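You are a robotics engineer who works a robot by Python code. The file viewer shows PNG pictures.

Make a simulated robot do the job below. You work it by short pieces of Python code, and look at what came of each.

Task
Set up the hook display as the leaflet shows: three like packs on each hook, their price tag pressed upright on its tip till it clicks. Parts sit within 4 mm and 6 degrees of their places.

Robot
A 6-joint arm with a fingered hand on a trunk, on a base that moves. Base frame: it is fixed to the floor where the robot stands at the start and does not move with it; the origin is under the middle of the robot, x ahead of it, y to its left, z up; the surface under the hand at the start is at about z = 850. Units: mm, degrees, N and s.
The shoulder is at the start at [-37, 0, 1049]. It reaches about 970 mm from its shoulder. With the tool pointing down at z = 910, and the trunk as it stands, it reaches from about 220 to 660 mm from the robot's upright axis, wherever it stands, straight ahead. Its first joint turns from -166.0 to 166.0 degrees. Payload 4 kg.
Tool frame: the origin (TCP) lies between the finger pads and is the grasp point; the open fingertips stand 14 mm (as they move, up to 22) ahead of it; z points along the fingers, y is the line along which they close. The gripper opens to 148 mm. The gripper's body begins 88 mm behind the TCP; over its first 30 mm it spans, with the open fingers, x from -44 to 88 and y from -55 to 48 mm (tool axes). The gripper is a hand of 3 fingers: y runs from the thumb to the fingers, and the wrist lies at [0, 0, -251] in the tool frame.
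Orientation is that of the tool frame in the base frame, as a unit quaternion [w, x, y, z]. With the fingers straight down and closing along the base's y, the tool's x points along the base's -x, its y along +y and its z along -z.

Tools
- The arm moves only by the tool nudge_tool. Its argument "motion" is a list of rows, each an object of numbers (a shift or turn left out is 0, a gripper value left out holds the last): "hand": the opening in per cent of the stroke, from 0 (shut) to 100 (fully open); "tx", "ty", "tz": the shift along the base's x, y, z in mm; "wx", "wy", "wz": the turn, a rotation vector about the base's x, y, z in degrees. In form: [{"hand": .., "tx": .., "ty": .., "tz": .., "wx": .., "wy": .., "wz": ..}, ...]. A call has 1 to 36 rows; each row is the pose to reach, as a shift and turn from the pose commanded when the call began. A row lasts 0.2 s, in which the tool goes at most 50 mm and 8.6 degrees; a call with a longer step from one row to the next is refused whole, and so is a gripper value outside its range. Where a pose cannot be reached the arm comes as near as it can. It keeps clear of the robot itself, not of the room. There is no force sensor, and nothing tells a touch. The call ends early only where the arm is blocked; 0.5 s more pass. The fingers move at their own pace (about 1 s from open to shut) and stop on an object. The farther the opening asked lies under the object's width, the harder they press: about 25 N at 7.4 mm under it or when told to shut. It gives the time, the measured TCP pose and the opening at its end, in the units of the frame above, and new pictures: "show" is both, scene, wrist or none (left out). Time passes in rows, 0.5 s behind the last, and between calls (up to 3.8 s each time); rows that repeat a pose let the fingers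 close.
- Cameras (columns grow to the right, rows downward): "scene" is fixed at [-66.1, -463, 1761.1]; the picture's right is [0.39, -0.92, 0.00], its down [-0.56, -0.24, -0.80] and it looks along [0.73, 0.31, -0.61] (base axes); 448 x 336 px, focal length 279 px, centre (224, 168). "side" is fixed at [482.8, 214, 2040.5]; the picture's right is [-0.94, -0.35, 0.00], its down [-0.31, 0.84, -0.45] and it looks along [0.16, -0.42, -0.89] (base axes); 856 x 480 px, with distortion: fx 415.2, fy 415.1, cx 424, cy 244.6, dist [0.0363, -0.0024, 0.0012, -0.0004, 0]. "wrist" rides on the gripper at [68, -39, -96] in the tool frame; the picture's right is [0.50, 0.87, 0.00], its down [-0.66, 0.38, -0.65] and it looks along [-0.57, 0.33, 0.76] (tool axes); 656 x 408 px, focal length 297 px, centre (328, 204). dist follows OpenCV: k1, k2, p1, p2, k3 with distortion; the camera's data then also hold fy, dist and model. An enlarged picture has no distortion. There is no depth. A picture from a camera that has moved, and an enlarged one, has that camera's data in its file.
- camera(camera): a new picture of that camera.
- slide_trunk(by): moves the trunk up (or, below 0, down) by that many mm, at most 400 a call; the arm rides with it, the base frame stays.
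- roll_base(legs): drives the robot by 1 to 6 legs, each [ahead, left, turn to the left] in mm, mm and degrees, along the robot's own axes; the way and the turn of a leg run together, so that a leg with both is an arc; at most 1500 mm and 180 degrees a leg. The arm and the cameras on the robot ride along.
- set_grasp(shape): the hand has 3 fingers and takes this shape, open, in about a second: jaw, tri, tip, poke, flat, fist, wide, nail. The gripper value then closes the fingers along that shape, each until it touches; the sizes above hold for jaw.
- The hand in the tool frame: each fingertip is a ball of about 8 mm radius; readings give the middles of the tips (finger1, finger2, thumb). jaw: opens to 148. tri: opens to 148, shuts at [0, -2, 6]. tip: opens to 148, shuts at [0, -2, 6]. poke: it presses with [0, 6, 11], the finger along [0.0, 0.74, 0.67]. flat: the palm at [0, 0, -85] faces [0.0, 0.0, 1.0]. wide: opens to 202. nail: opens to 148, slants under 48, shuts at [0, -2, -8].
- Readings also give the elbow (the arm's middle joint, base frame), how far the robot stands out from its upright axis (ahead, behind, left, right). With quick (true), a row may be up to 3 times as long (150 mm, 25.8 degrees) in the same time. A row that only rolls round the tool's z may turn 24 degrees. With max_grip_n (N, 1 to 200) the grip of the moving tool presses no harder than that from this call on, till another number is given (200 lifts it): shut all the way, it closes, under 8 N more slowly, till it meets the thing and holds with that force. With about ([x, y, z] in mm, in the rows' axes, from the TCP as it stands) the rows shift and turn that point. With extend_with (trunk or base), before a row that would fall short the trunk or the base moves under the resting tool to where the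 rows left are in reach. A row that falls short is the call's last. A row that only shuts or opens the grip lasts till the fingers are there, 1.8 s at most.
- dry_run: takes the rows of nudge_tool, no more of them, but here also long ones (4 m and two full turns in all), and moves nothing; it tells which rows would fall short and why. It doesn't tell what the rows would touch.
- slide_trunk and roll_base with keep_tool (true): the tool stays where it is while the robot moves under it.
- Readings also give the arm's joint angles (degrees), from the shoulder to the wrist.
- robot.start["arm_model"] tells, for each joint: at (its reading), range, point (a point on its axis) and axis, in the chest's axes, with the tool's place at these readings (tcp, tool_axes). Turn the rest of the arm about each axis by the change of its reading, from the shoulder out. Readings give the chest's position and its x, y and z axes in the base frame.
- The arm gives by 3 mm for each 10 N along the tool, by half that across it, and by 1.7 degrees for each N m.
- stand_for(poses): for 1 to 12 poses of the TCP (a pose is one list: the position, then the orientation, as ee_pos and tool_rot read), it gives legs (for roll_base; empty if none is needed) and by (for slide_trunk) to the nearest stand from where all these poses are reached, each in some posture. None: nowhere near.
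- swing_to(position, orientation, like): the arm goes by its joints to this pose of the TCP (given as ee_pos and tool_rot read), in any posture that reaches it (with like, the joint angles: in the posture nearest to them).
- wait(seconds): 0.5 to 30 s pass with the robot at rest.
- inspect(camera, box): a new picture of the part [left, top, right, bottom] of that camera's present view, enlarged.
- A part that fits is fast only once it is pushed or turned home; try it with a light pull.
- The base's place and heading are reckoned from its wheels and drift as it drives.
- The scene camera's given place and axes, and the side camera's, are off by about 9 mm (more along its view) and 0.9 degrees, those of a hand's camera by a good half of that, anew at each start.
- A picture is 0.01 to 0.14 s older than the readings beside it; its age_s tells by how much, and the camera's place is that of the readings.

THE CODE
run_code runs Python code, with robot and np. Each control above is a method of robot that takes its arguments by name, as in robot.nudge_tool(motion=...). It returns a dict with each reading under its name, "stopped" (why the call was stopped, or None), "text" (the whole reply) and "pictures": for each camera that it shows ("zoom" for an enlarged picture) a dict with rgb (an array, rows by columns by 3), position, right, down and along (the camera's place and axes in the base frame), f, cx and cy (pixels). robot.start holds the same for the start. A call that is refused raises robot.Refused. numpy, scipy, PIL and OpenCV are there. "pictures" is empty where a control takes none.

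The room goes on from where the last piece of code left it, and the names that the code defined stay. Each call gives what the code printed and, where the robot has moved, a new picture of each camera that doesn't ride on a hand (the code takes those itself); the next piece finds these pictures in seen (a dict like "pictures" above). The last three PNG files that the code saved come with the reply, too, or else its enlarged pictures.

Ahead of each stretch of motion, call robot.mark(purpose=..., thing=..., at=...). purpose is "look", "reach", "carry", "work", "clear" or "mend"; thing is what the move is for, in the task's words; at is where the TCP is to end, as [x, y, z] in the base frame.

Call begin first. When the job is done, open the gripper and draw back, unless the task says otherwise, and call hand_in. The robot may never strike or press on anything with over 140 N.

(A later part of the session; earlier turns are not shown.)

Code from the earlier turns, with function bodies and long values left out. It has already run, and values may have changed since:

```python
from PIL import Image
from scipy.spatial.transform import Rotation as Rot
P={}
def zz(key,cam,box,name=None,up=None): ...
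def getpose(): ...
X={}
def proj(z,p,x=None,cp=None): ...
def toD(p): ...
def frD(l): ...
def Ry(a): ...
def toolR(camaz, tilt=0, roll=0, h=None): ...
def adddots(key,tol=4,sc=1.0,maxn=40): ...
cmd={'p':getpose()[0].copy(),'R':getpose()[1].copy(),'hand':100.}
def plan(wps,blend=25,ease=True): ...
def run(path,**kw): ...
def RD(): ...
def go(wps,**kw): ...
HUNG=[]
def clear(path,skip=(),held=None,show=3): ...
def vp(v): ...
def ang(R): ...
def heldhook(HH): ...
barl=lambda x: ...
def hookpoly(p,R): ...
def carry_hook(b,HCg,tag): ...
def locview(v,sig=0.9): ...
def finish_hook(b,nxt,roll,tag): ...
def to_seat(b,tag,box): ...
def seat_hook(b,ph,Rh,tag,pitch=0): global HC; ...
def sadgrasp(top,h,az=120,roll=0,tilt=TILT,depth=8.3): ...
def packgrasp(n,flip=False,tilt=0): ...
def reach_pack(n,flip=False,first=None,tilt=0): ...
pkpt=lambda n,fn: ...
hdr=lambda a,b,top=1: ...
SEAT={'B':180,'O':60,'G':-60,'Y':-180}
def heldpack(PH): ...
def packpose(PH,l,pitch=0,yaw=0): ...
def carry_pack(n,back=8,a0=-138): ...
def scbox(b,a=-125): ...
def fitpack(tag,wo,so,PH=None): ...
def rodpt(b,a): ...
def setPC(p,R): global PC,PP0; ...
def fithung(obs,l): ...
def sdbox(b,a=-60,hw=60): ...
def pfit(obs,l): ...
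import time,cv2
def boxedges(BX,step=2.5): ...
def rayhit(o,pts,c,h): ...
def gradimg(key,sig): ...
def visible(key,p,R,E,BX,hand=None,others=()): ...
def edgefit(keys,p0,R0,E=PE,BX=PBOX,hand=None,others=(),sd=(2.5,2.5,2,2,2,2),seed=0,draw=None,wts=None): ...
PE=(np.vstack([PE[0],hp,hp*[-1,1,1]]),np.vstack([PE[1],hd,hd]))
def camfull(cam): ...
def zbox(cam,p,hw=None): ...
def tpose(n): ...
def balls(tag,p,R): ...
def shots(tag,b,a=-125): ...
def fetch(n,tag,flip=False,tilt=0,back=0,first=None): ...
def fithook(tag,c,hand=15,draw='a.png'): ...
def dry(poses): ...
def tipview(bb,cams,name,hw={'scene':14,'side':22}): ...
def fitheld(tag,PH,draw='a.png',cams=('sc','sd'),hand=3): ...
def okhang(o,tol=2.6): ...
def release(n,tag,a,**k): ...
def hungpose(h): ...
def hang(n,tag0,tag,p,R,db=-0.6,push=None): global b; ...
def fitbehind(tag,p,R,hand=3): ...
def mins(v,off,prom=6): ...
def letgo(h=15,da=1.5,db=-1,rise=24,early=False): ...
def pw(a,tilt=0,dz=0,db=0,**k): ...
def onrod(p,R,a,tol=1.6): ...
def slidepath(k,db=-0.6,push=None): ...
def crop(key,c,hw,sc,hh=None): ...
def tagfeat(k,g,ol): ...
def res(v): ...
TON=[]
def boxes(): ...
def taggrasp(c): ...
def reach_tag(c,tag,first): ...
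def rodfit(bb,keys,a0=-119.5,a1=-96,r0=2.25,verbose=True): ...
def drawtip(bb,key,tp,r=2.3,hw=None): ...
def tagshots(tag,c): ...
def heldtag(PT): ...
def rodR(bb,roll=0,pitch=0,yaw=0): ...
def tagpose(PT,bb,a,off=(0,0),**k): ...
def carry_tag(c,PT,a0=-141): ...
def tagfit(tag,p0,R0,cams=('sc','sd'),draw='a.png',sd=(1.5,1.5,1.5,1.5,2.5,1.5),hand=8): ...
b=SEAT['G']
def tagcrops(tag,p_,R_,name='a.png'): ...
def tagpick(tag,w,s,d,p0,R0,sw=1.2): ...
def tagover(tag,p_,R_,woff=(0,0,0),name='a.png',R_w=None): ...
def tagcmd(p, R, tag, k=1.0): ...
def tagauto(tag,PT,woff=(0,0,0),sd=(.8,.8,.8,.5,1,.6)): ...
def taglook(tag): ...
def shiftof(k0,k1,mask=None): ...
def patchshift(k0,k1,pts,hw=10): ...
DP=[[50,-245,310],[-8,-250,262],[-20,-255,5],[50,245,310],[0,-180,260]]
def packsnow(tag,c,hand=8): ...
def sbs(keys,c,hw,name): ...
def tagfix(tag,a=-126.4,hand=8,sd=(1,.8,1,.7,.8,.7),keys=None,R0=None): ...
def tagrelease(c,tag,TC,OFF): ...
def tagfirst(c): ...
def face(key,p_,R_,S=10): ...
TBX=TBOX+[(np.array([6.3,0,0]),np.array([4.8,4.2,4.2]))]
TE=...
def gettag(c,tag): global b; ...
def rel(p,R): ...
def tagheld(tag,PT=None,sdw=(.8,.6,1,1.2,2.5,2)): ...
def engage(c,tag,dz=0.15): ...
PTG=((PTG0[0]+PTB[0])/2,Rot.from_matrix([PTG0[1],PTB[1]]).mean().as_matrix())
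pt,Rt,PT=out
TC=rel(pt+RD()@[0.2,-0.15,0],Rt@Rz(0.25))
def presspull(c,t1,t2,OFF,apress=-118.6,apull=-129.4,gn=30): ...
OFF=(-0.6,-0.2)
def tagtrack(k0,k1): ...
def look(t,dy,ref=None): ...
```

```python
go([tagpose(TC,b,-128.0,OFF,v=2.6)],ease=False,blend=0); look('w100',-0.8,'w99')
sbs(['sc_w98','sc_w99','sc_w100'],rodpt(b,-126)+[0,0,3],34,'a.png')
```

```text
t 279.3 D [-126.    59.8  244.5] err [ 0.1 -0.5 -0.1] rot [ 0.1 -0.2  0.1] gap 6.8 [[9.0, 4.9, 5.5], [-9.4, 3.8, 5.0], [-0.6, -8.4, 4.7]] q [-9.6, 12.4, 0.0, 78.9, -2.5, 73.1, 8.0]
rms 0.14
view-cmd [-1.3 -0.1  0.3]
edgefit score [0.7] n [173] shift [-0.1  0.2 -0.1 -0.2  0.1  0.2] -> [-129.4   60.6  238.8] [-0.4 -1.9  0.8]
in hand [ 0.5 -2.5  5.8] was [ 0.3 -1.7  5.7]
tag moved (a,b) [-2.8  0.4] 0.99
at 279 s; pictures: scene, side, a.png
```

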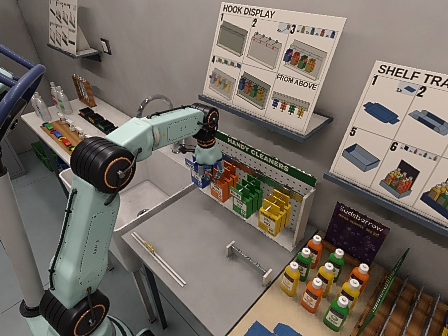

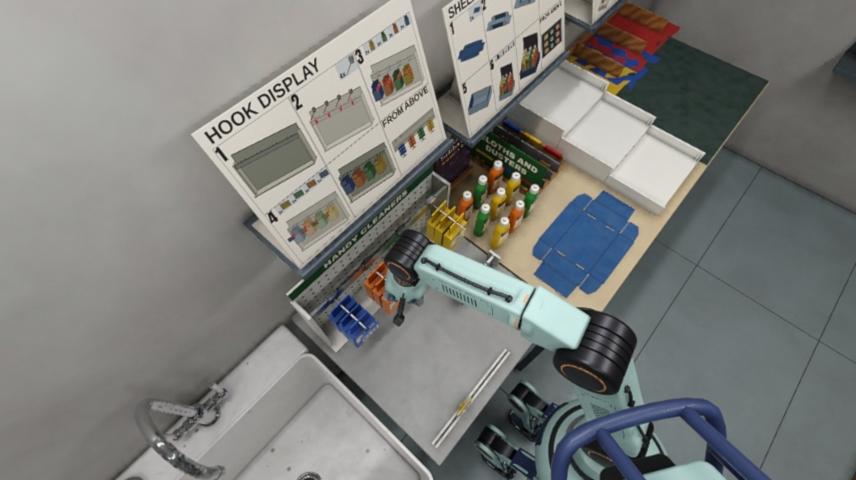

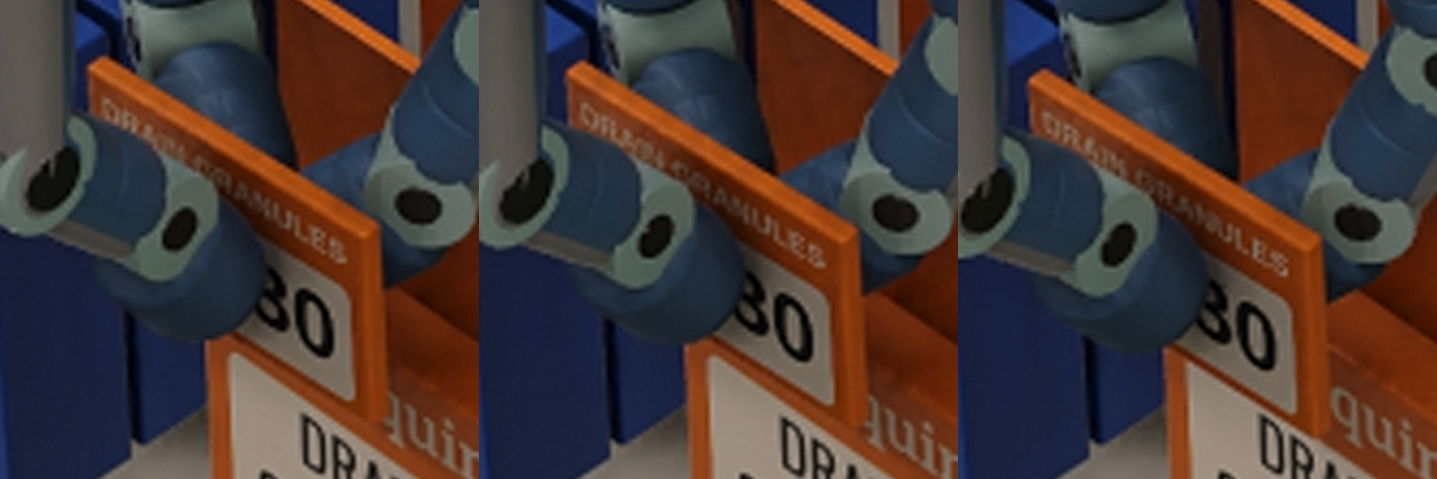

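```python
go([tagpose(TC,b,-126.5,OFF,v=2.6),tagpose(TC,b,-115.8,OFF,v=2.6)],ease=False,blend=0,max_grip_n=60); look('w101',-3.8,'w98')
zz('now_sc','scene',[180,120,330,260]); patchshift('ref_sc','now_sc',DP)
sbs(['sc_w98','sc_w101','w98_z','w101_z'],rodpt(b,-124)+[0,0,3],38,'a.png')
```

```text
t 280.6 D [-121.    59.2  245.9] err [-7.2 -1.1  1. ] rot [ 0.1  0.5 -0. ] gap 7.4 [[9.0, 1.8, 3.7], [-8.9, 1.2, 5.3], [0.1, -11.9, 5.4]] q [-9.4, 14.3, 0.0, 75.9, -2.4, 74.9, 7.7]
edgefit score [0.7] n [186] shift [-0.2  0.3  0.  -0.   0.1 -0. ] -> [-122.3   60.6  239.2] [-0.2 -1.5  0.6]
in hand [ 0.7 -5.7  5.7] was [ 0.3 -1.7  5.7]
tag moved (a,b) [ 0.4 -0.2] 0.98
display shift px [(-0.1, -0.1, 0.99), (0.1, 0.1, 0.99), (0.1, -0.1, 1.0), (1.6, -5.3, 0.42), (-0.1, -0.1, 0.99)]
at 281 s; pictures: scene, side, a.png
```

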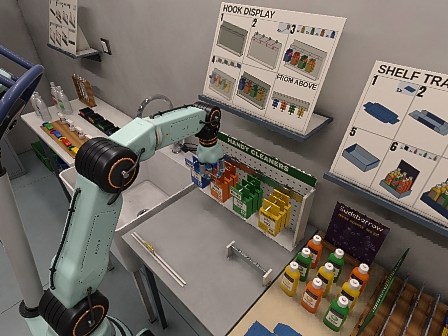

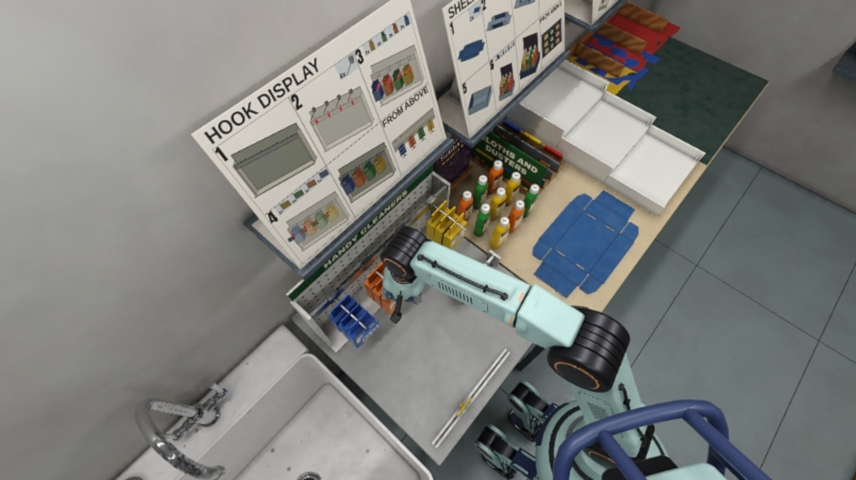

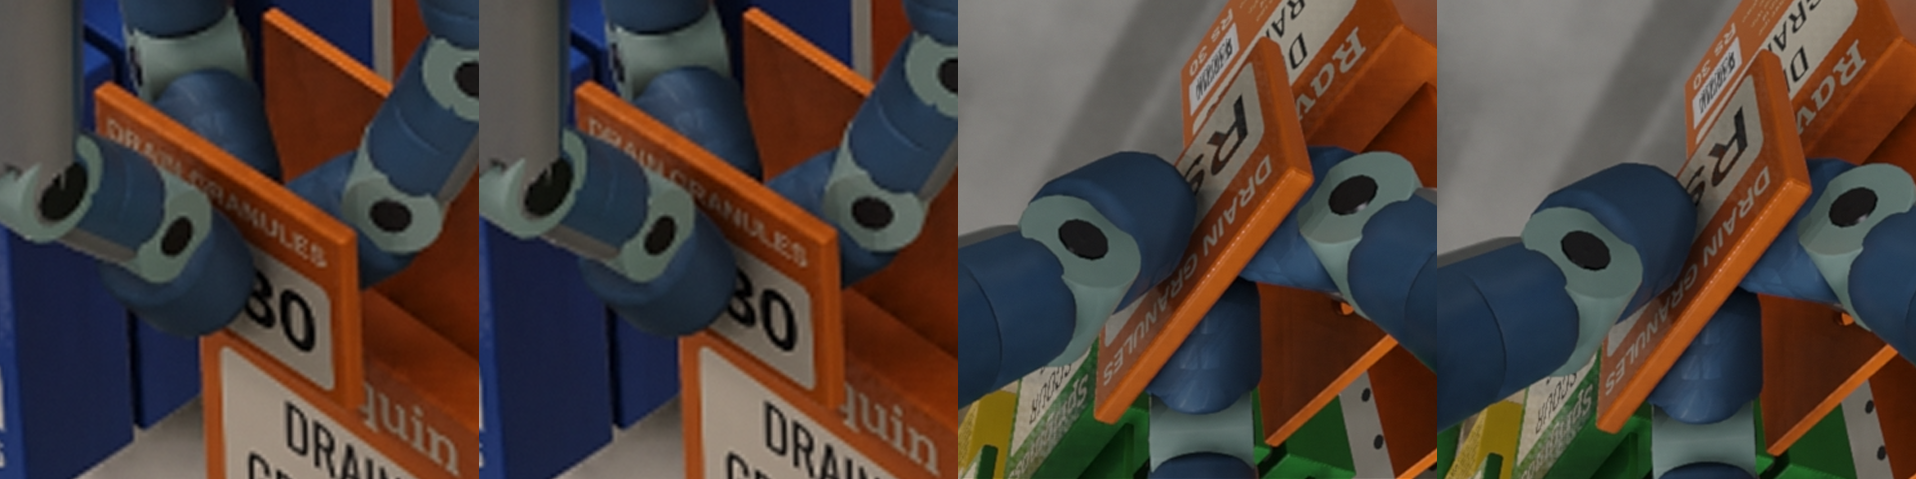

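```python
go([tagpose(TC,b,-124,OFF,v=3),tagpose(TC,b,-127.2,OFF,v=1.6)],ease=False,blend=0); look('w102',-1.0,'w101')
sbs(['sc_w101','sc_w102'],rodpt(b,-126)+[0,0,3],34,'a.png')
```

```text
t 282.0 D [-123.3   59.8  245.6] err [ 1.9 -0.4  1. ] rot [ 0.2 -0.2 -0.1] gap 7.3 [[9.0, 4.0, 5.5], [-8.9, 4.3, 5.1], [0.1, -9.5, 4.8]] q [-9.5, 12.8, 0.0, 78.3, -2.5, 73.3, 7.9]
rms 0.15
view-cmd [ 1.2 -0.7  0.7]
edgefit score [0.7] n [172] shift [-0.3  0.1 -0.2 -0.4 -0.3  0. ] -> [-126.4   59.9  239.1] [-0.6 -2.3  0.6]
in hand [ 0.4 -3.   5.8] was [ 0.3 -1.7  5.7]
tag moved (a,b) [-0.8 -0.9] 1.0
at 282 s; pictures: scene, side, a.png
```

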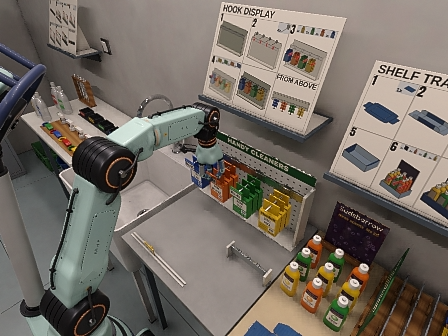

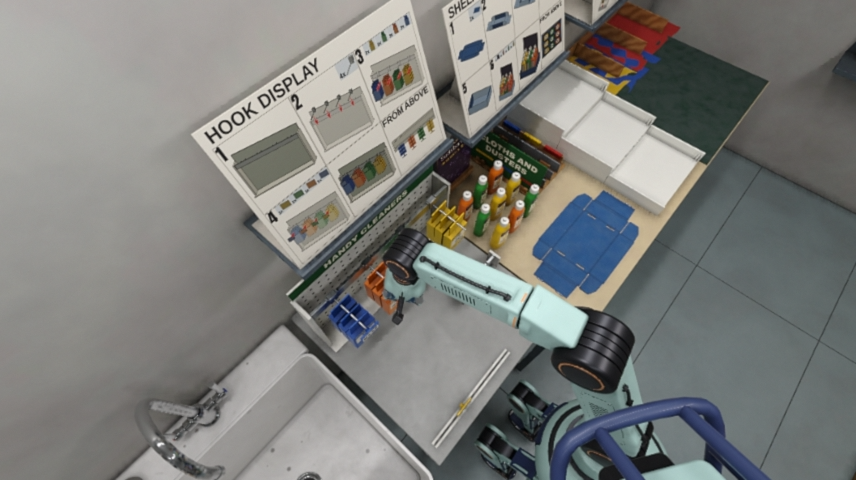

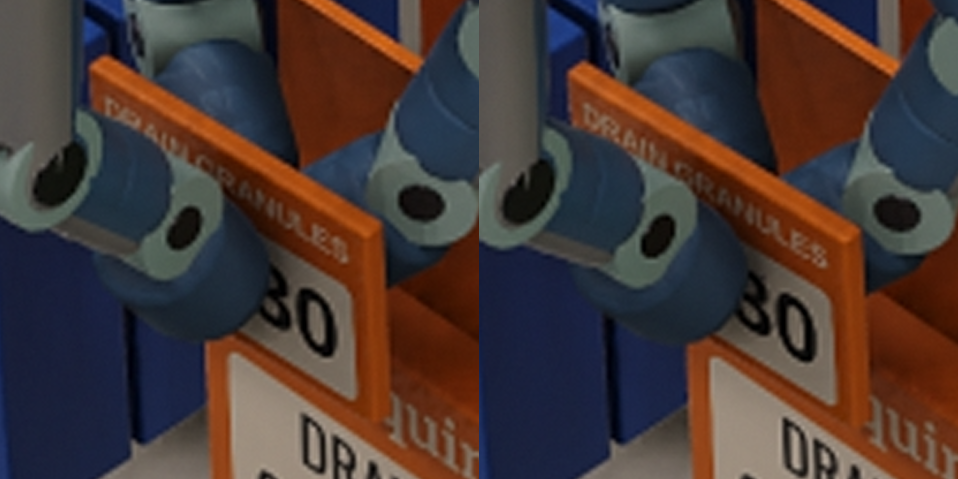

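```python
p,R=tagrelease('O','w103',TC,OFF)
im1=Image.open('b.png').copy(); im1.resize((im1.width*2//3,im1.height*2//3)).save('a.png')
PTG=((PTG[0]+PT[0]*[1,1,1])/2,Rot.from_matrix([PTG[1],PT[1]]).mean().as_matrix())
if abs(toD(p)[0]+126.3)<1.0 and np.abs(ang(R)).max()<3: out=gettag('Y','w104')
```

```text
rows 4 clear [('tagHO', (1.9, 0, 0)), ('rod', (7.7, 0, 0)), ('O3Hh', (8.2, 0, 19))]
t 283.8 D [-125.3   59.   277.9] err [-0.9 -1.3  0.3] rot [ 0.1 -0.2 -0.1] gap 26.4 [[17.9, 11.6, 5.8], [-17.8, 11.3, 6.8], [-0.1, -19.5, 5.2]] q [-9.6, 12.4, 0.0, 73.4, -2.5, 78.6, 7.7]
edgefit score [0.6] n [210, 63] shift [-0.1 -0.   0.2 -0.7 -0.5 -0.2] -> [-126.5   60.8  238.5] [-0.7 -2.2 -0.1]
plate [-126.5   60.8  238.5] turn [-0.7 -0.5 -0.2]
rows 13 clear [('tagY', (3.2, 11, 16)), ('rail', (6.8, 12, 16)), ('sockY', (7.0, 12, 0)), ('table', (12.8, 12, 0))]
t 286.8 D [-387.9  129.3   19.7] err [-0.6 -0.3 -1.1] rot [0.  0.3 0.2] gap 30.0 [[19.6, 12.4, 5.7], [-20.3, 12.0, 5.7], [0.6, -21.1, 5.0]] q [-29.1, 3.0, 0.0, 138.4, -9.6, 30.2, 37.1]
edgefit score [0.7] n [190] shift [ 0.9 -0.1  1.7  0.   0.1  0.4] -> [-388.7  129.6   15.6] [0.1 0.3 0.3]
hand off by [-1.   0.1 -1.9]
t 288.5 D [-387.   130.5   20.7] err [ 0.3  0.8 -0.1] rot [0.1 0.1 0.2] gap 6.4 [[9.8, 5.8, 5.7], [-8.9, 5.2, 5.7], [0.6, -9.1, 4.5]] q [-29.0, 2.9, 0.0, 138.3, -9.7, 30.2, 37.1]
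rows 13 clear [('rod', (2.8, 12, 0)), ('Y3Hh', (27.9, 12, 21)), ('Y3H', (38.0, 12, 59)), ('rail', (38.5, 0, 57))]
t 291.9 D [-137.  -180.6  243. ] err [ 0.9  0.9 -0.9] rot [ 0.1  0.4 -0.2] gap 6.4 [[9.3, 4.7, 4.5], [-9.3, 4.8, 5.5], [0.6, -9.1, 4.5]] q [20.4, 14.4, 0.0, 76.7, 6.3, 74.4, -21.7]
dots 16
rms 0.63
view-cmd [-1.2 -0.2 -0.3]
edgefit score [0.6] n [172] shift [-0.  -0.6  0.   0.1  2.3 -0.2] -> [-140.7 -182.   237.5] [0.1 0.9 0. ]
in hand [-0.4 -2.2  5.8]
edgefit score [0.7] n [131, 76] shift [-0.3  0.9 -0.   0.1  0.8 -0.3] -> [-141.  -181.   237.5] [ 0.2  1.8 -0.3]
wrist mouth [-129.5 -182.   237.4] off rod [-0.8 -0.7] plate a -140.7 turn [ 0.1  2.6 -0.3]
fixed mouth [-129.8 -181.1  237.2] off rod [ 0.1 -0.9] plate a -141.0 turn [ 0.2  3.4 -0.6]
at 292 s; pictures: scene, side, a.png, b.png
```

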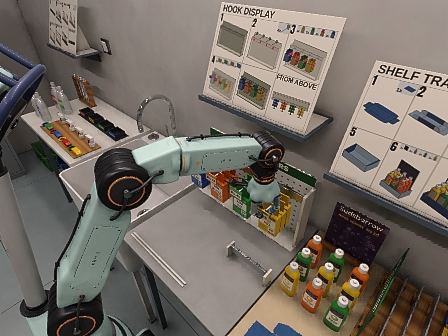

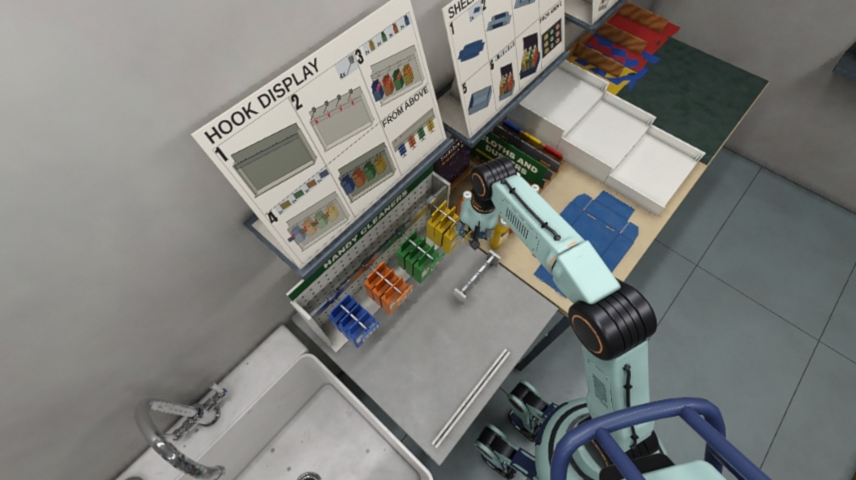

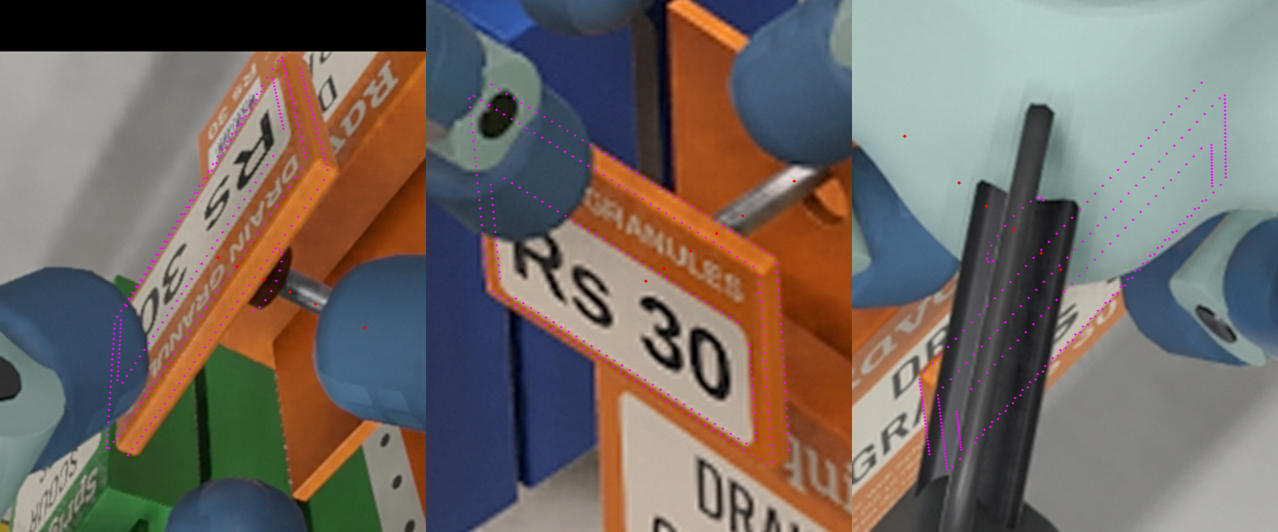

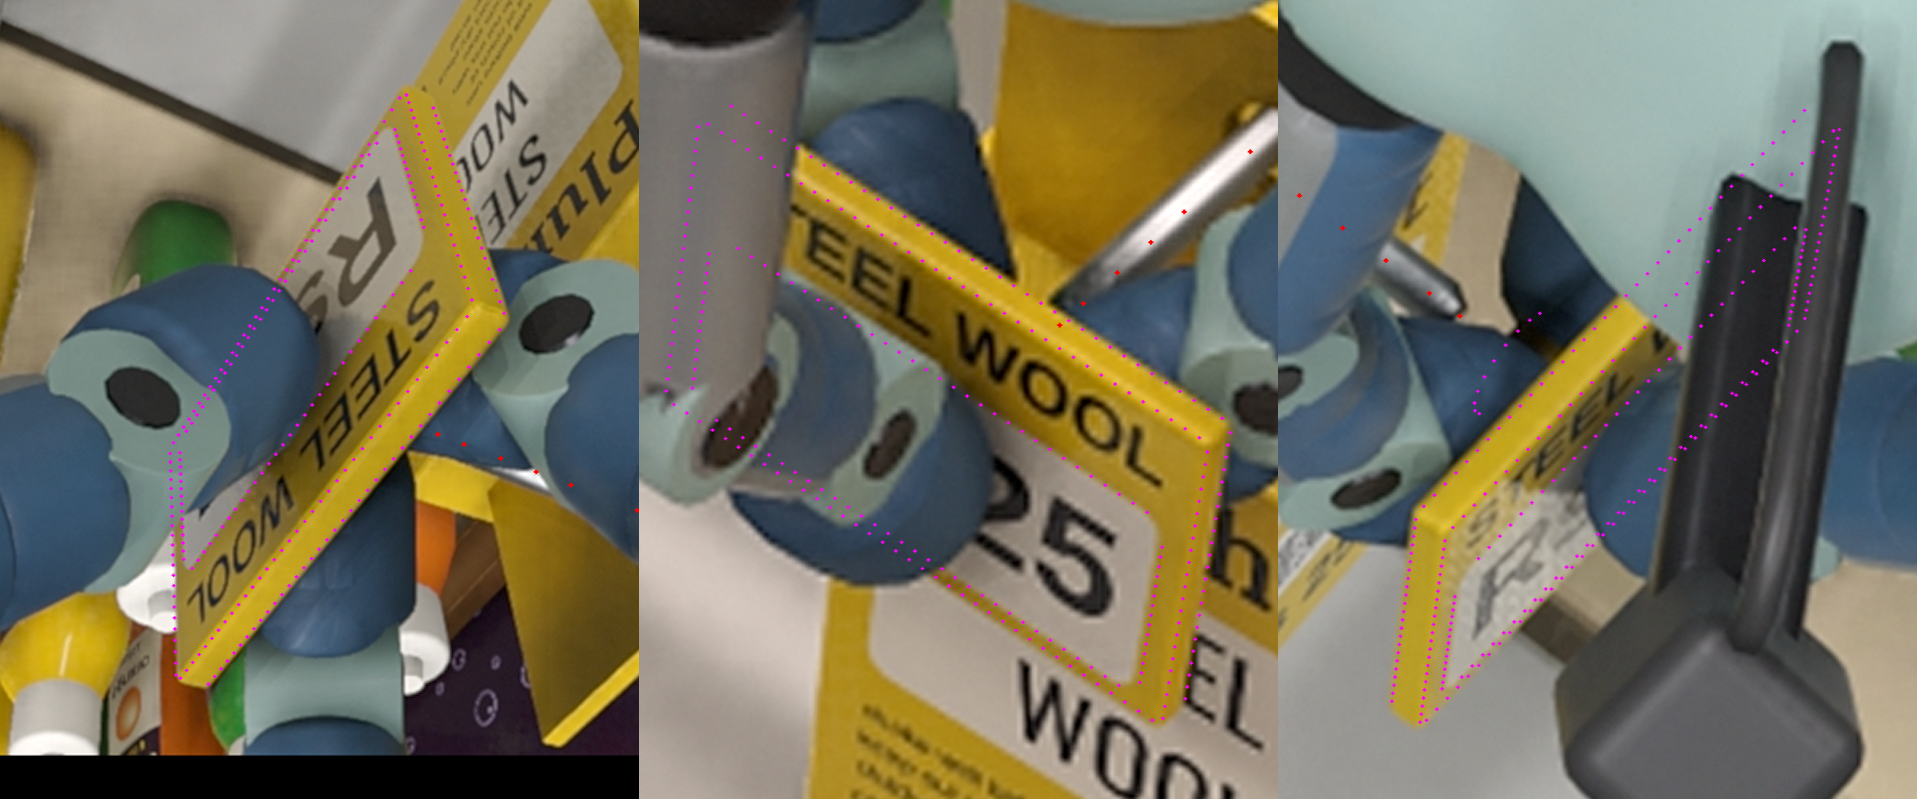

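```python
pt,Rt,PT=out
TC=rel(pt+RD()@[0.2,-0.2,0.1],Rt@Ry(-0.3))
o=engage('Y','w105')
```

```text
t 293.0 D [-128.  -182.1  244.4] err [-0.1 -0.8 -0.2] rot [ 0.1  0.1 -0.4] gap 6.4 [[9.3, 4.7, 4.5], [-9.3, 4.8, 5.5], [0.6, -9.1, 4.5]] q [20.6, 13.7, 0.0, 77.8, 7.5, 70.9, -22.9]
dots 18
rms 1.16
  w105_all dots 36 max px 8.1
view-cmd [-0.9 -0.5  0.6]
edgefit score [0.6] n [160] shift [-0.2  0.2 -0.   0.3  1.2 -0.1] -> [-130.2 -181.9  238.9] [ 0.3 -1.2  0.4]
in hand [-0.2 -2.3  5.9]
edgefit score [0.7] n [129, 120] shift [-0.2  0.8  0.   0.2  0.1  0. ] -> [-130.4 -181.2  239. ] [ 0.5 -1.   0.5]
wrist mouth [-118.9 -181.9  239.2] off rod [-0.8  0.8] plate a -130.2 turn [0.3 0.5 0.1]
fixed mouth [-119.2 -181.1  239.2] off rod [0.  0.8] plate a -130.4 turn [0.5 0.6 0.1]
at 293 s; pictures: scene, side, b.png
```

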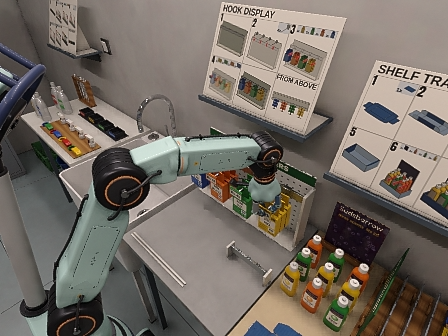

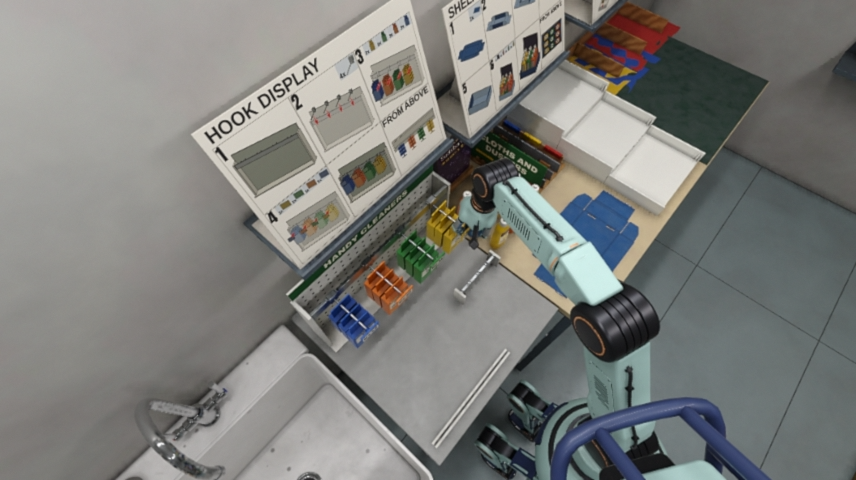

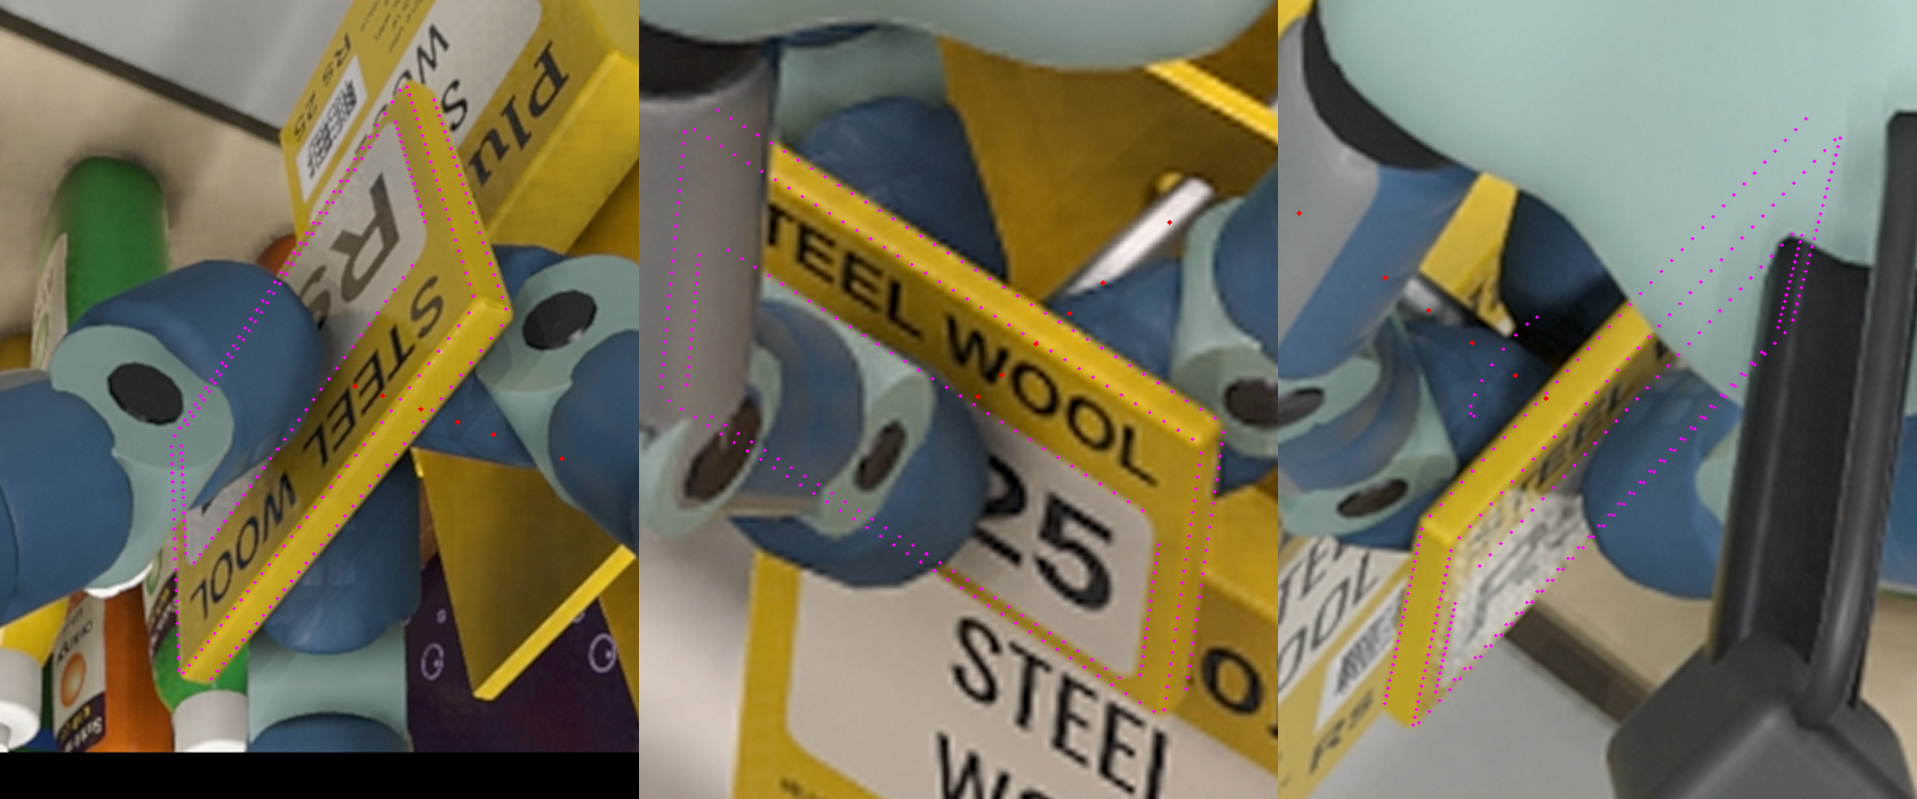

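```python
OFF=(0.7,-0.4)
go([tagpose(TC,b,-127.5,OFF,v=2.6),tagpose(TC,b,-119.5,OFF,v=2.7)],ease=False,blend=0); look('w106',-2.2)
zz('now_sc','scene',[180,120,330,260]); patchshift('ref_sc','now_sc',DP)
go([tagpose(TC,b,-124.5,OFF,v=3),tagpose(TC,b,-127.2,OFF,v=1.6)],ease=False,blend=0); look('w107',-0.5,'w106')
for t in ('w106','w107'): tagfix(t,-126.4)
sbs(['sc_w106','sc_w107','sd_w106','sd_w107'],rodpt(b,-126)+[0,0,3],34,'a.png')
```

```text
t 294.4 D [-121.9 -182.1  245.3] err [-5.  -1.6  0.9] rot [ 0.1  0.2 -0.3] gap 6.4 [[8.7, 2.8, 5.5], [-9.1, 3.6, 4.7], [0.6, -10.2, 6.3]] q [20.2, 15.2, 0.0, 75.5, 7.2, 71.9, -22.3]
rms 2.96
  w106_all dots 10 max px 13.9
view-cmd [-4.8 -1.3 -0. ]
edgefit score [0.7] n [171] shift [-0.3  0.3  0.2  0.2  1.  -0.1] -> [-125.5 -182.   238. ] [ 0.2 -1.3  0.4]
in hand [-0.1 -4.7  5.7] was [-0.4 -2.2  5.8]
display shift px [(-0.1, -0.1, 1.0), (0.1, 0.1, 0.99), (0.1, -0.1, 1.0), (0.1, 0.1, 1.0), (0.2, -0.1, 0.92)]
t 295.4 D [-123.  -182.1  244.5] err [ 1.6 -1.5  0.4] rot [ 0.2 -0.1 -0.2] gap 6.4 [[7.9, 5.4, 5.7], [-8.7, 5.1, 4.9], [0.3, -8.5, 4.9]] q [20.4, 14.2, 0.0, 77.1, 7.5, 71.0, -22.7]
rms 0.15
view-cmd [-0.1 -0.9  0.5]
edgefit score [0.6] n [166] shift [-0.   0.2 -0.   0.4  0.8 -0.3] -> [-126.4 -181.7  238.4] [ 0.4 -1.7  0.2]
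in hand [-0.1 -2.7  5.8] was [-0.4 -2.2  5.8]
tag moved (a,b) [-0.5  0.2] 1.0
edgefit score [0.7] n [152, 109] shift [ 0.3 -0.1  0.5  0.5 -0.2  0.2] -> [-126.1 -181.2  238.7] [ 0.5 -1.9  0.5]
plate [-126.1 -181.2  238.7] turn [ 0.5 -0.2  0.2]
edgefit score [0.7] n [132, 126] shift [-0.   0.4  0.4  0.2 -0.4 -0.1] -> [-126.4 -180.8  238.5] [ 0.2 -2.   0.2]
plate [-126.4 -180.8  238.5] turn [ 0.2 -0.4 -0.1]
at 295 s; pictures: scene, side, a.png
```

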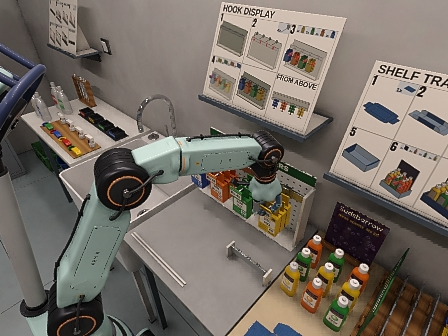

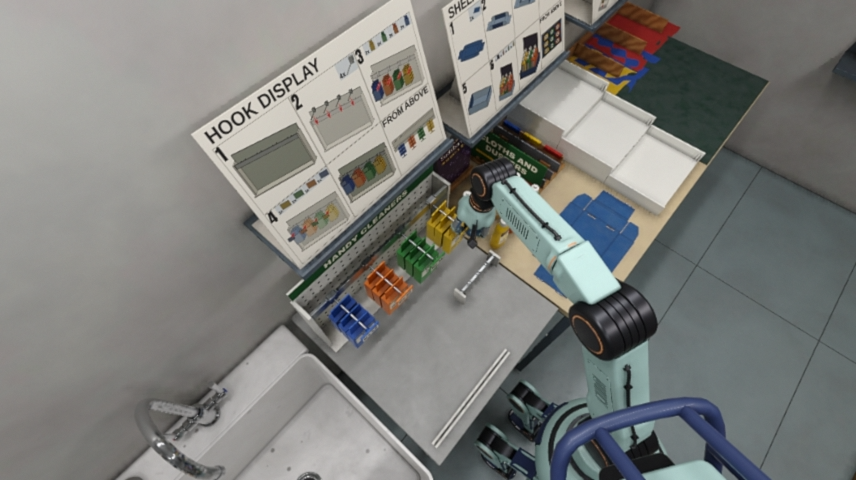

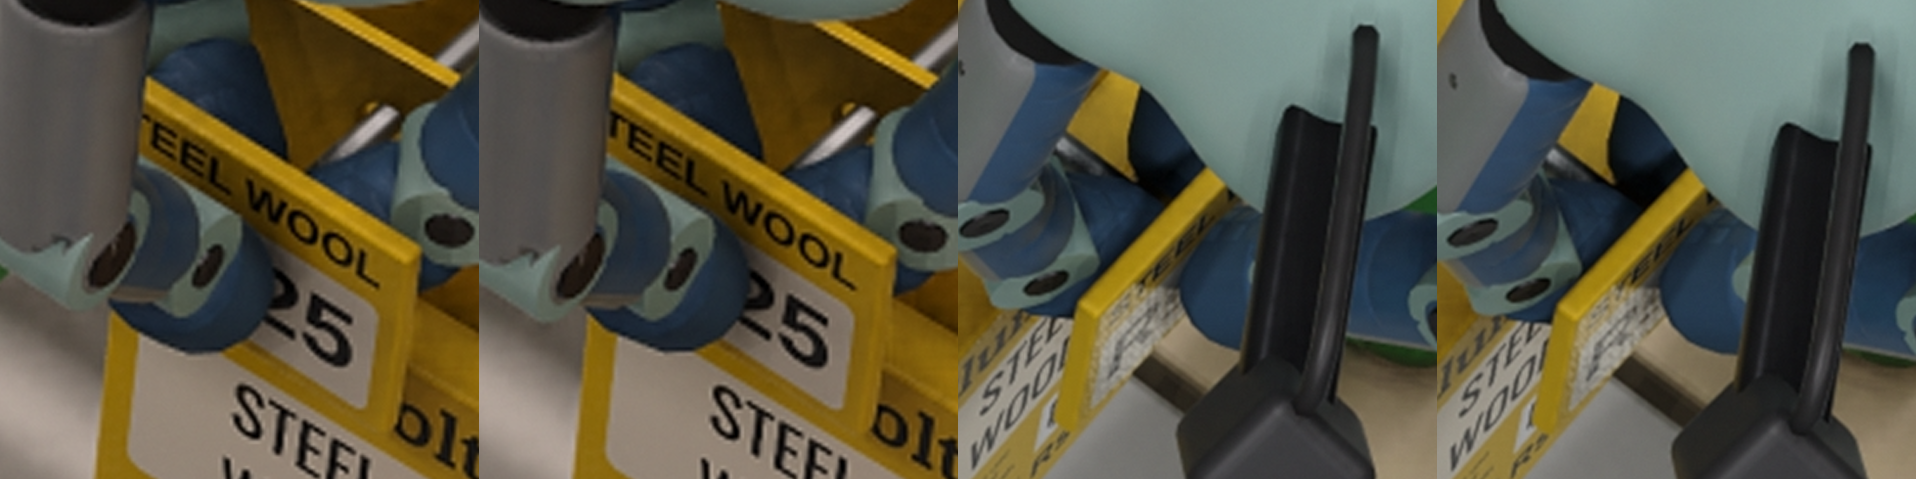

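```python
go([tagpose(TC,b,-127.8,OFF,v=1.6)],ease=False,blend=0); look('w108',-0.4,'w107')
sbs(['sc_w107','sc_w108'],rodpt(b,-126)+[0,0,3],34,'a.png')
```

```text
t 295.9 D [-123.5 -182.   244.5] err [ 1.7 -1.4  0.4] rot [ 0.2 -0.2 -0.2] gap 6.7 [[7.9, 5.4, 5.7], [-8.3, 4.9, 5.5], [0.3, -8.5, 4.9]] q [20.4, 14.1, 0.0, 77.3, 7.6, 70.8, -22.7]
rms 0.16
view-cmd [ 0.2 -0.9  0.6]
edgefit score [0.6] n [168] shift [ 0.   0.4  0.1  0.4  1.6 -0.2] -> [-126.6 -181.4  238.6] [ 0.5 -0.9  0.4]
in hand [ 0.1 -2.5  5.8] was [-0.4 -2.2  5.8]
tag moved (a,b) [0.  0.1] 1.0
at 296 s; pictures: scene, side, a.png
```

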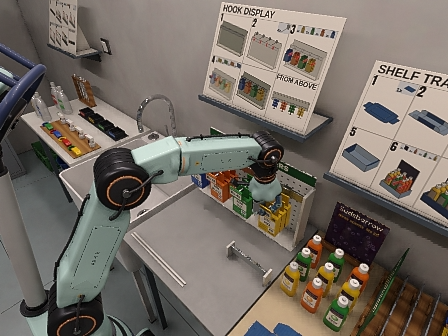

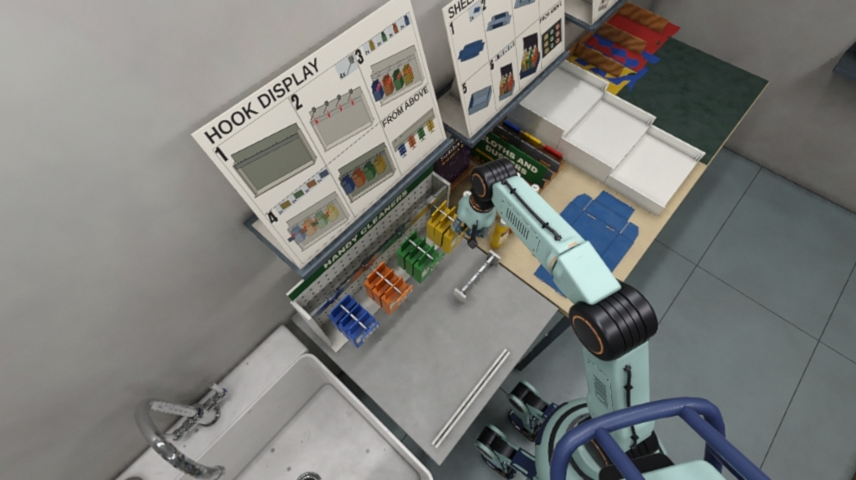

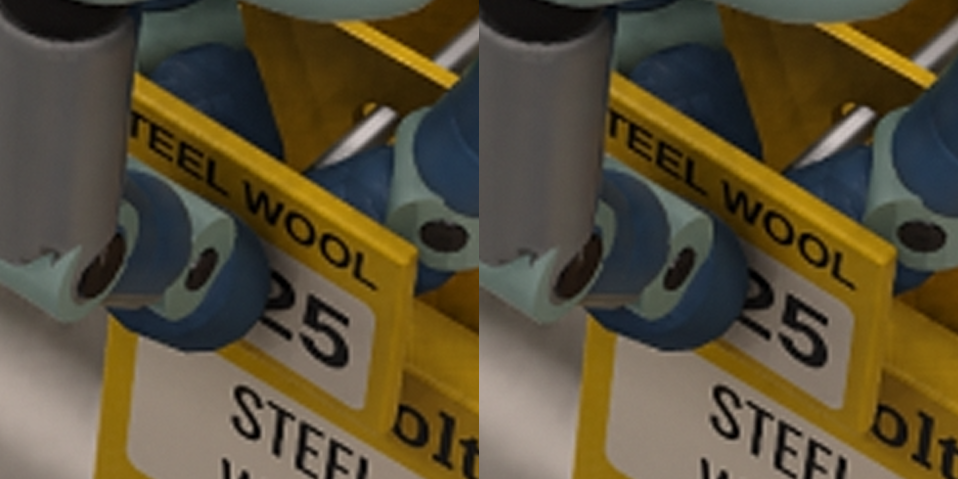

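```python
c='Y'; w=tagpose(TC,b,-125.3,OFF); p0=w['p']; R0=cmd['R']
path=[(p0+RD()@[-1,0,0],R0,9.),(p0,R0,17.),(p0+[0,0,6],R0,17.),(p0+[0,0,18],R0,17.)]
sv=dict(cmd); cmd.update(p=path[-1][0],R=R0,hand=17.)
path+=plan([dict(p=p0+[0,0,46],v=16,blend=10),dict(p=p0+RD()@[-70,5,48],v=36,blend=30),dict(p=frD([-320,-130,230]),R=toolR(120,0,0,X['D_h']),hand=60,v=46)],ease=False); cmd.update(sv)
TON.append(c); m=clear(path[1:],show=4)
if m>0.5:
    robot.mark(purpose='clear',thing='yellow price tag',at=list(map(float,path[-1][0]))); run(path)
    FIN={}; pv,Rv=getpose()
    for c in 'BOGY':
        b=SEAT[c]; zz('f_sc'+c,'scene',zbox('scene',frD([-75,b,200]))); zz('f_sd'+c,'side',zbox('side',frD([-75,b,200]))); zz('ft_sc'+c,'scene',zbox('scene',frD([-126,b,240]),18)); zz('ft_sd'+c,'side',zbox('side',frD([-126,b,240]),34))
        print(c,'tag',end=' '); FIN['T'+c]=edgefit(['ft_sc'+c,'ft_sd'+c],frD(rodpt(b,-126.3)),rodR(b),E=TE,BX=TBX,sd=(.8,.8,.8,.8,.8,.8))
        for h in [h for h in HUNG if h[0][0]==c]:
            p0,R0,_=hungpose(h); print(h[0],end=' ')
            FIN[h[0]]=edgefit(['f_sc'+c,'f_sd'+c],p0,R0,E=PE,others=[hungpose(o) for o in HUNG if o is not h]+[(frD(rodpt(SEAT[k],-126.3)),RD(),TBX) for k in 'BOGY'],sd=(1.2,1,1,1,1,2))
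    Image.fromarray(np.hstack([cv2.resize(P['f_sc'+c]['rgb'],(480,360),interpolation=cv2.INTER_CUBIC) for c in 'BOGY'])).save('a.png')
    zz('fin_sd','side',[310,185,490,355],'b.png',up=1.8)
```

```text
rows 10 clear [('tagHY', (2.5, 0, 3)), ('rod', (7.4, 0, 16)), ('Y3Hh', (8.8, 0, 19)), ('Y3H', (30.9, 0, 16))]
t 298.6 D [-319.6 -131.4  229.7] err [ 0.4 -1.4 -0.3] rot [-0.  -0.3 -0.1] gap 88.6 [[45.2, 25.1, 6.0], [-45.2, 25.9, 5.5], [-1.0, -51.7, 5.9]] q [21.0, -11.0, 0.0, 112.3, 3.9, 68.9, -21.9]
B tag edgefit score [0.4] n [272, 286] shift [ 0.1  0.2  0.3  0.1 -0.  -0.4] -> [-126.2  178.7  238.5] [ 0.1 -1.6  0. ]
B1 edgefit score [0.6] n [166, 269] shift [-0.1 -0.8  0.8  0.6 -0.4  0.8] -> [-26.8 178.3 240.1] [ 0.6 -1.6  0.8]
B2 edgefit score [0.6] n [158, 204] shift [-0.1 -0.8  0.   0.8 -0.2 -0.9] -> [-61.1 178.1 238.4] [ 0.8 -1.4 -0.9]
B3 edgefit score [0.6] n [268, 280] shift [ 0.1 -0.8 -0.4  0.8 -0.6 -1.9] -> [-88.6 177.9 237.2] [ 0.8 -1.8 -1.9]
O tag edgefit score [0.5] n [272, 285] shift [ 0.1 -0.2  0.3 -0.1 -0.2  0.1] -> [-126.2   60.6  238.5] [-0.1 -1.8  0.2]
O2 edgefit score [0.8] n [167, 240] shift [ 0.1 -1.1 -0.1  0.8 -0.2  0.9] -> [-29.6  59.8 239.1] [ 0.8 -1.4  0.9]
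O1 edgefit score [0.8] n [199, 267] shift [-0.2 -0.2  0.   0.2 -0.2 -1.1] -> [-59.3  60.7 238.4] [ 0.2 -1.4 -1.1]
O3 edgefit score [0.6] n [281, 284] shift [ 0.  -0.9 -0.2  0.6 -0.1 -1.3] -> [-89.8  59.9 237.4] [ 0.6 -1.3 -1.3]
G tag edgefit score [0.7] n [272, 284] shift [-0.   0.   0.4  0.5 -0.3  0.4] -> [-126.3  -59.7  238.6] [ 0.5 -1.9  0.2]
G1 edgefit score [0.8] n [181, 246] shift [ 0.6  0.2 -0.3 -0.1 -0.1  0.3] -> [-29.4 -59.8 239. ] [-0.1 -1.3  0.3]
G2 edgefit score [0.8] n [197, 267] shift [-0.6 -0.9 -0.2  0.7 -0.2  0.1] -> [-60.6 -60.7 238.2] [ 0.7 -1.4  0.1]
G3 edgefit score [0.7] n [275, 289] shift [-0.6 -0.1 -0.3  0.   0.1 -0.1] -> [-90.6 -59.9 237.3] [ 0.  -1.1 -0.1]
Y tag edgefit score [0.7] n [272, 283] shift [-0.   0.1  0.3  0.1 -0.2 -0.1] -> [-126.3 -181.   238.4] [ 0.1 -1.9  0.2]
Y1 edgefit score [0.8] n [174, 246] shift [ 0.2  1.3 -0.3 -1.4 -0.1  1.9] -> [ -30.4 -179.3  239. ] [-1.4 -1.3  1.9]
Y2 edgefit score [0.8] n [210, 267] shift [-0.  -1.  -0.   0.4 -0.2  0.2] -> [ -59.5 -181.8  238.4] [ 0.4 -1.4  0.2]
Y3 edgefit score [0.7] n [269, 292] shift [-0.1 -0.7 -0.2  0.2 -0.   2.5] -> [ -89.7 -181.7  237.3] [ 0.2 -1.2  2.5]
at 299 s; pictures: scene, side, a.png, b.png
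```

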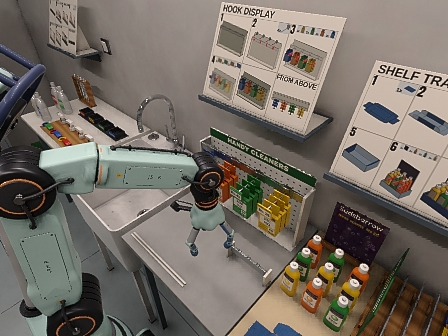

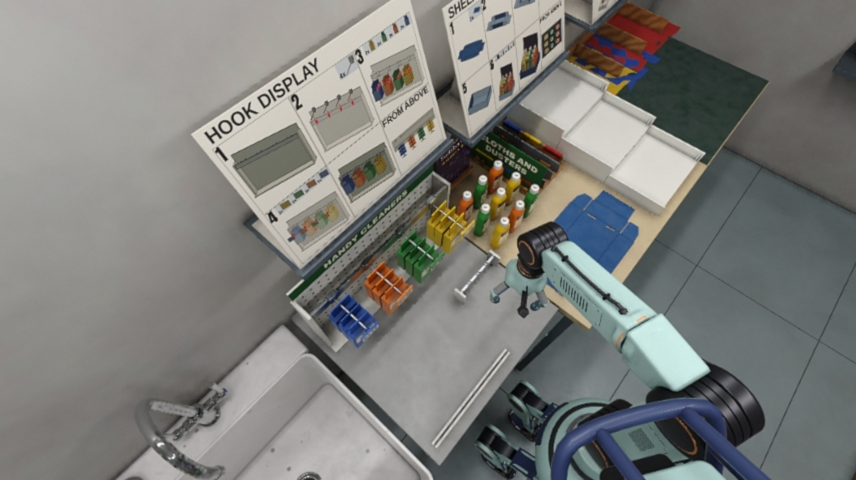

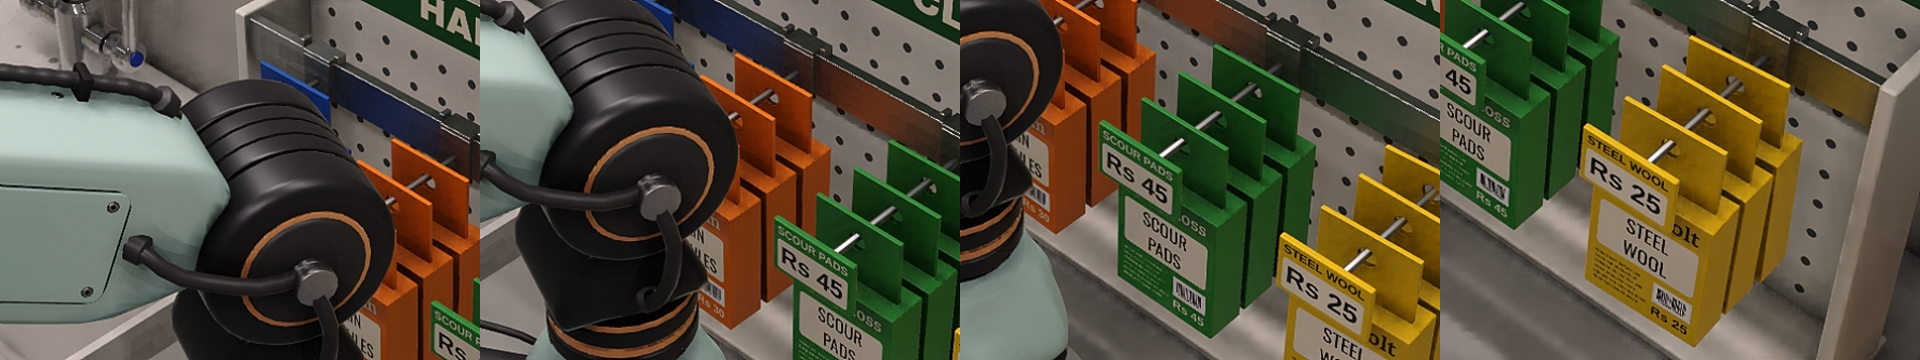

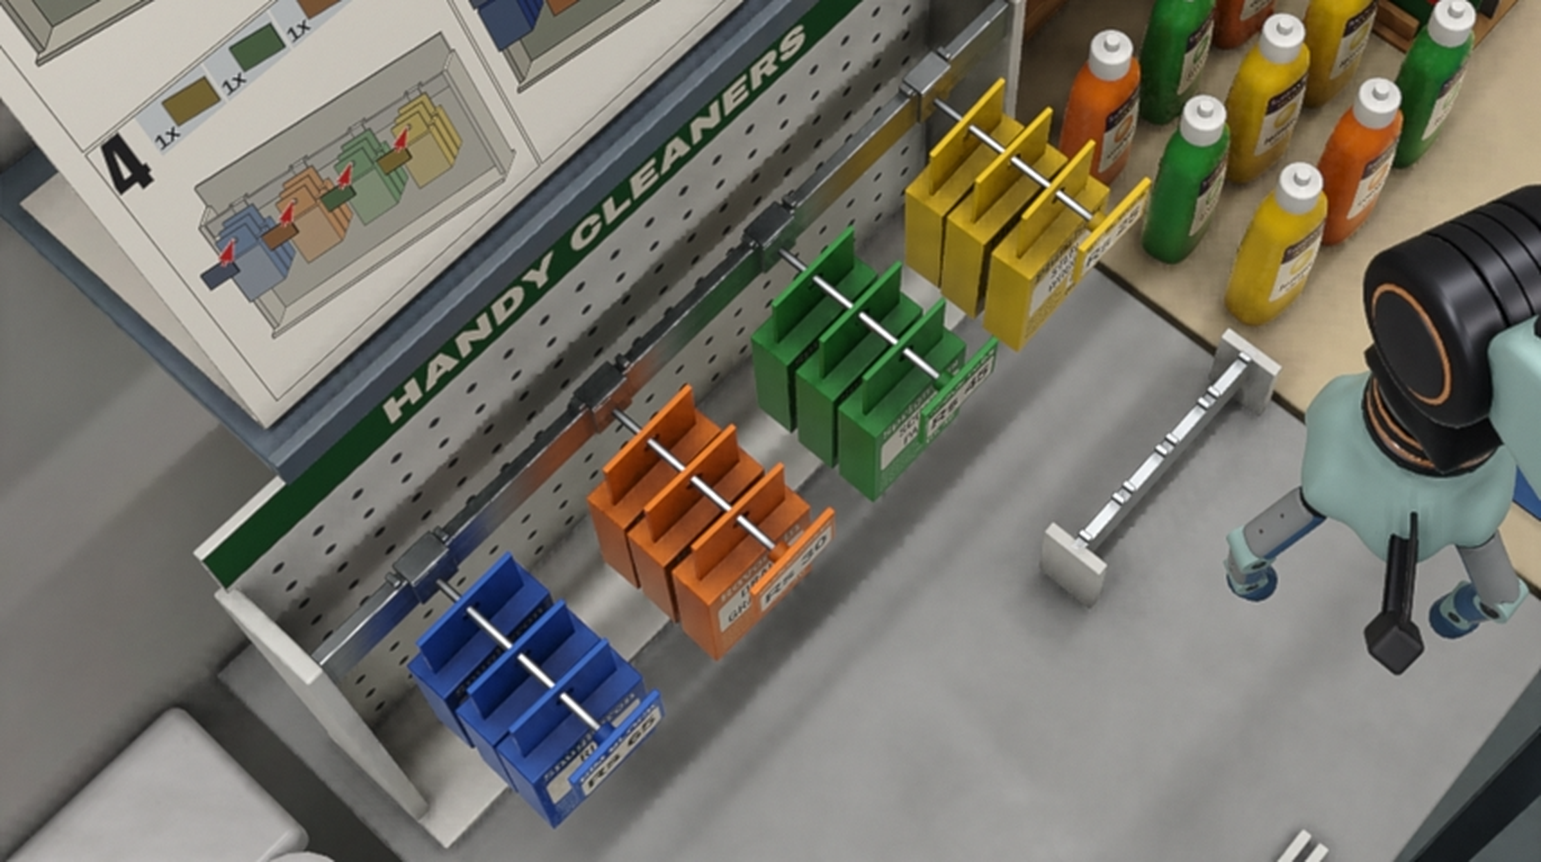

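Request:
hand_in()

```text
Handed in.
```

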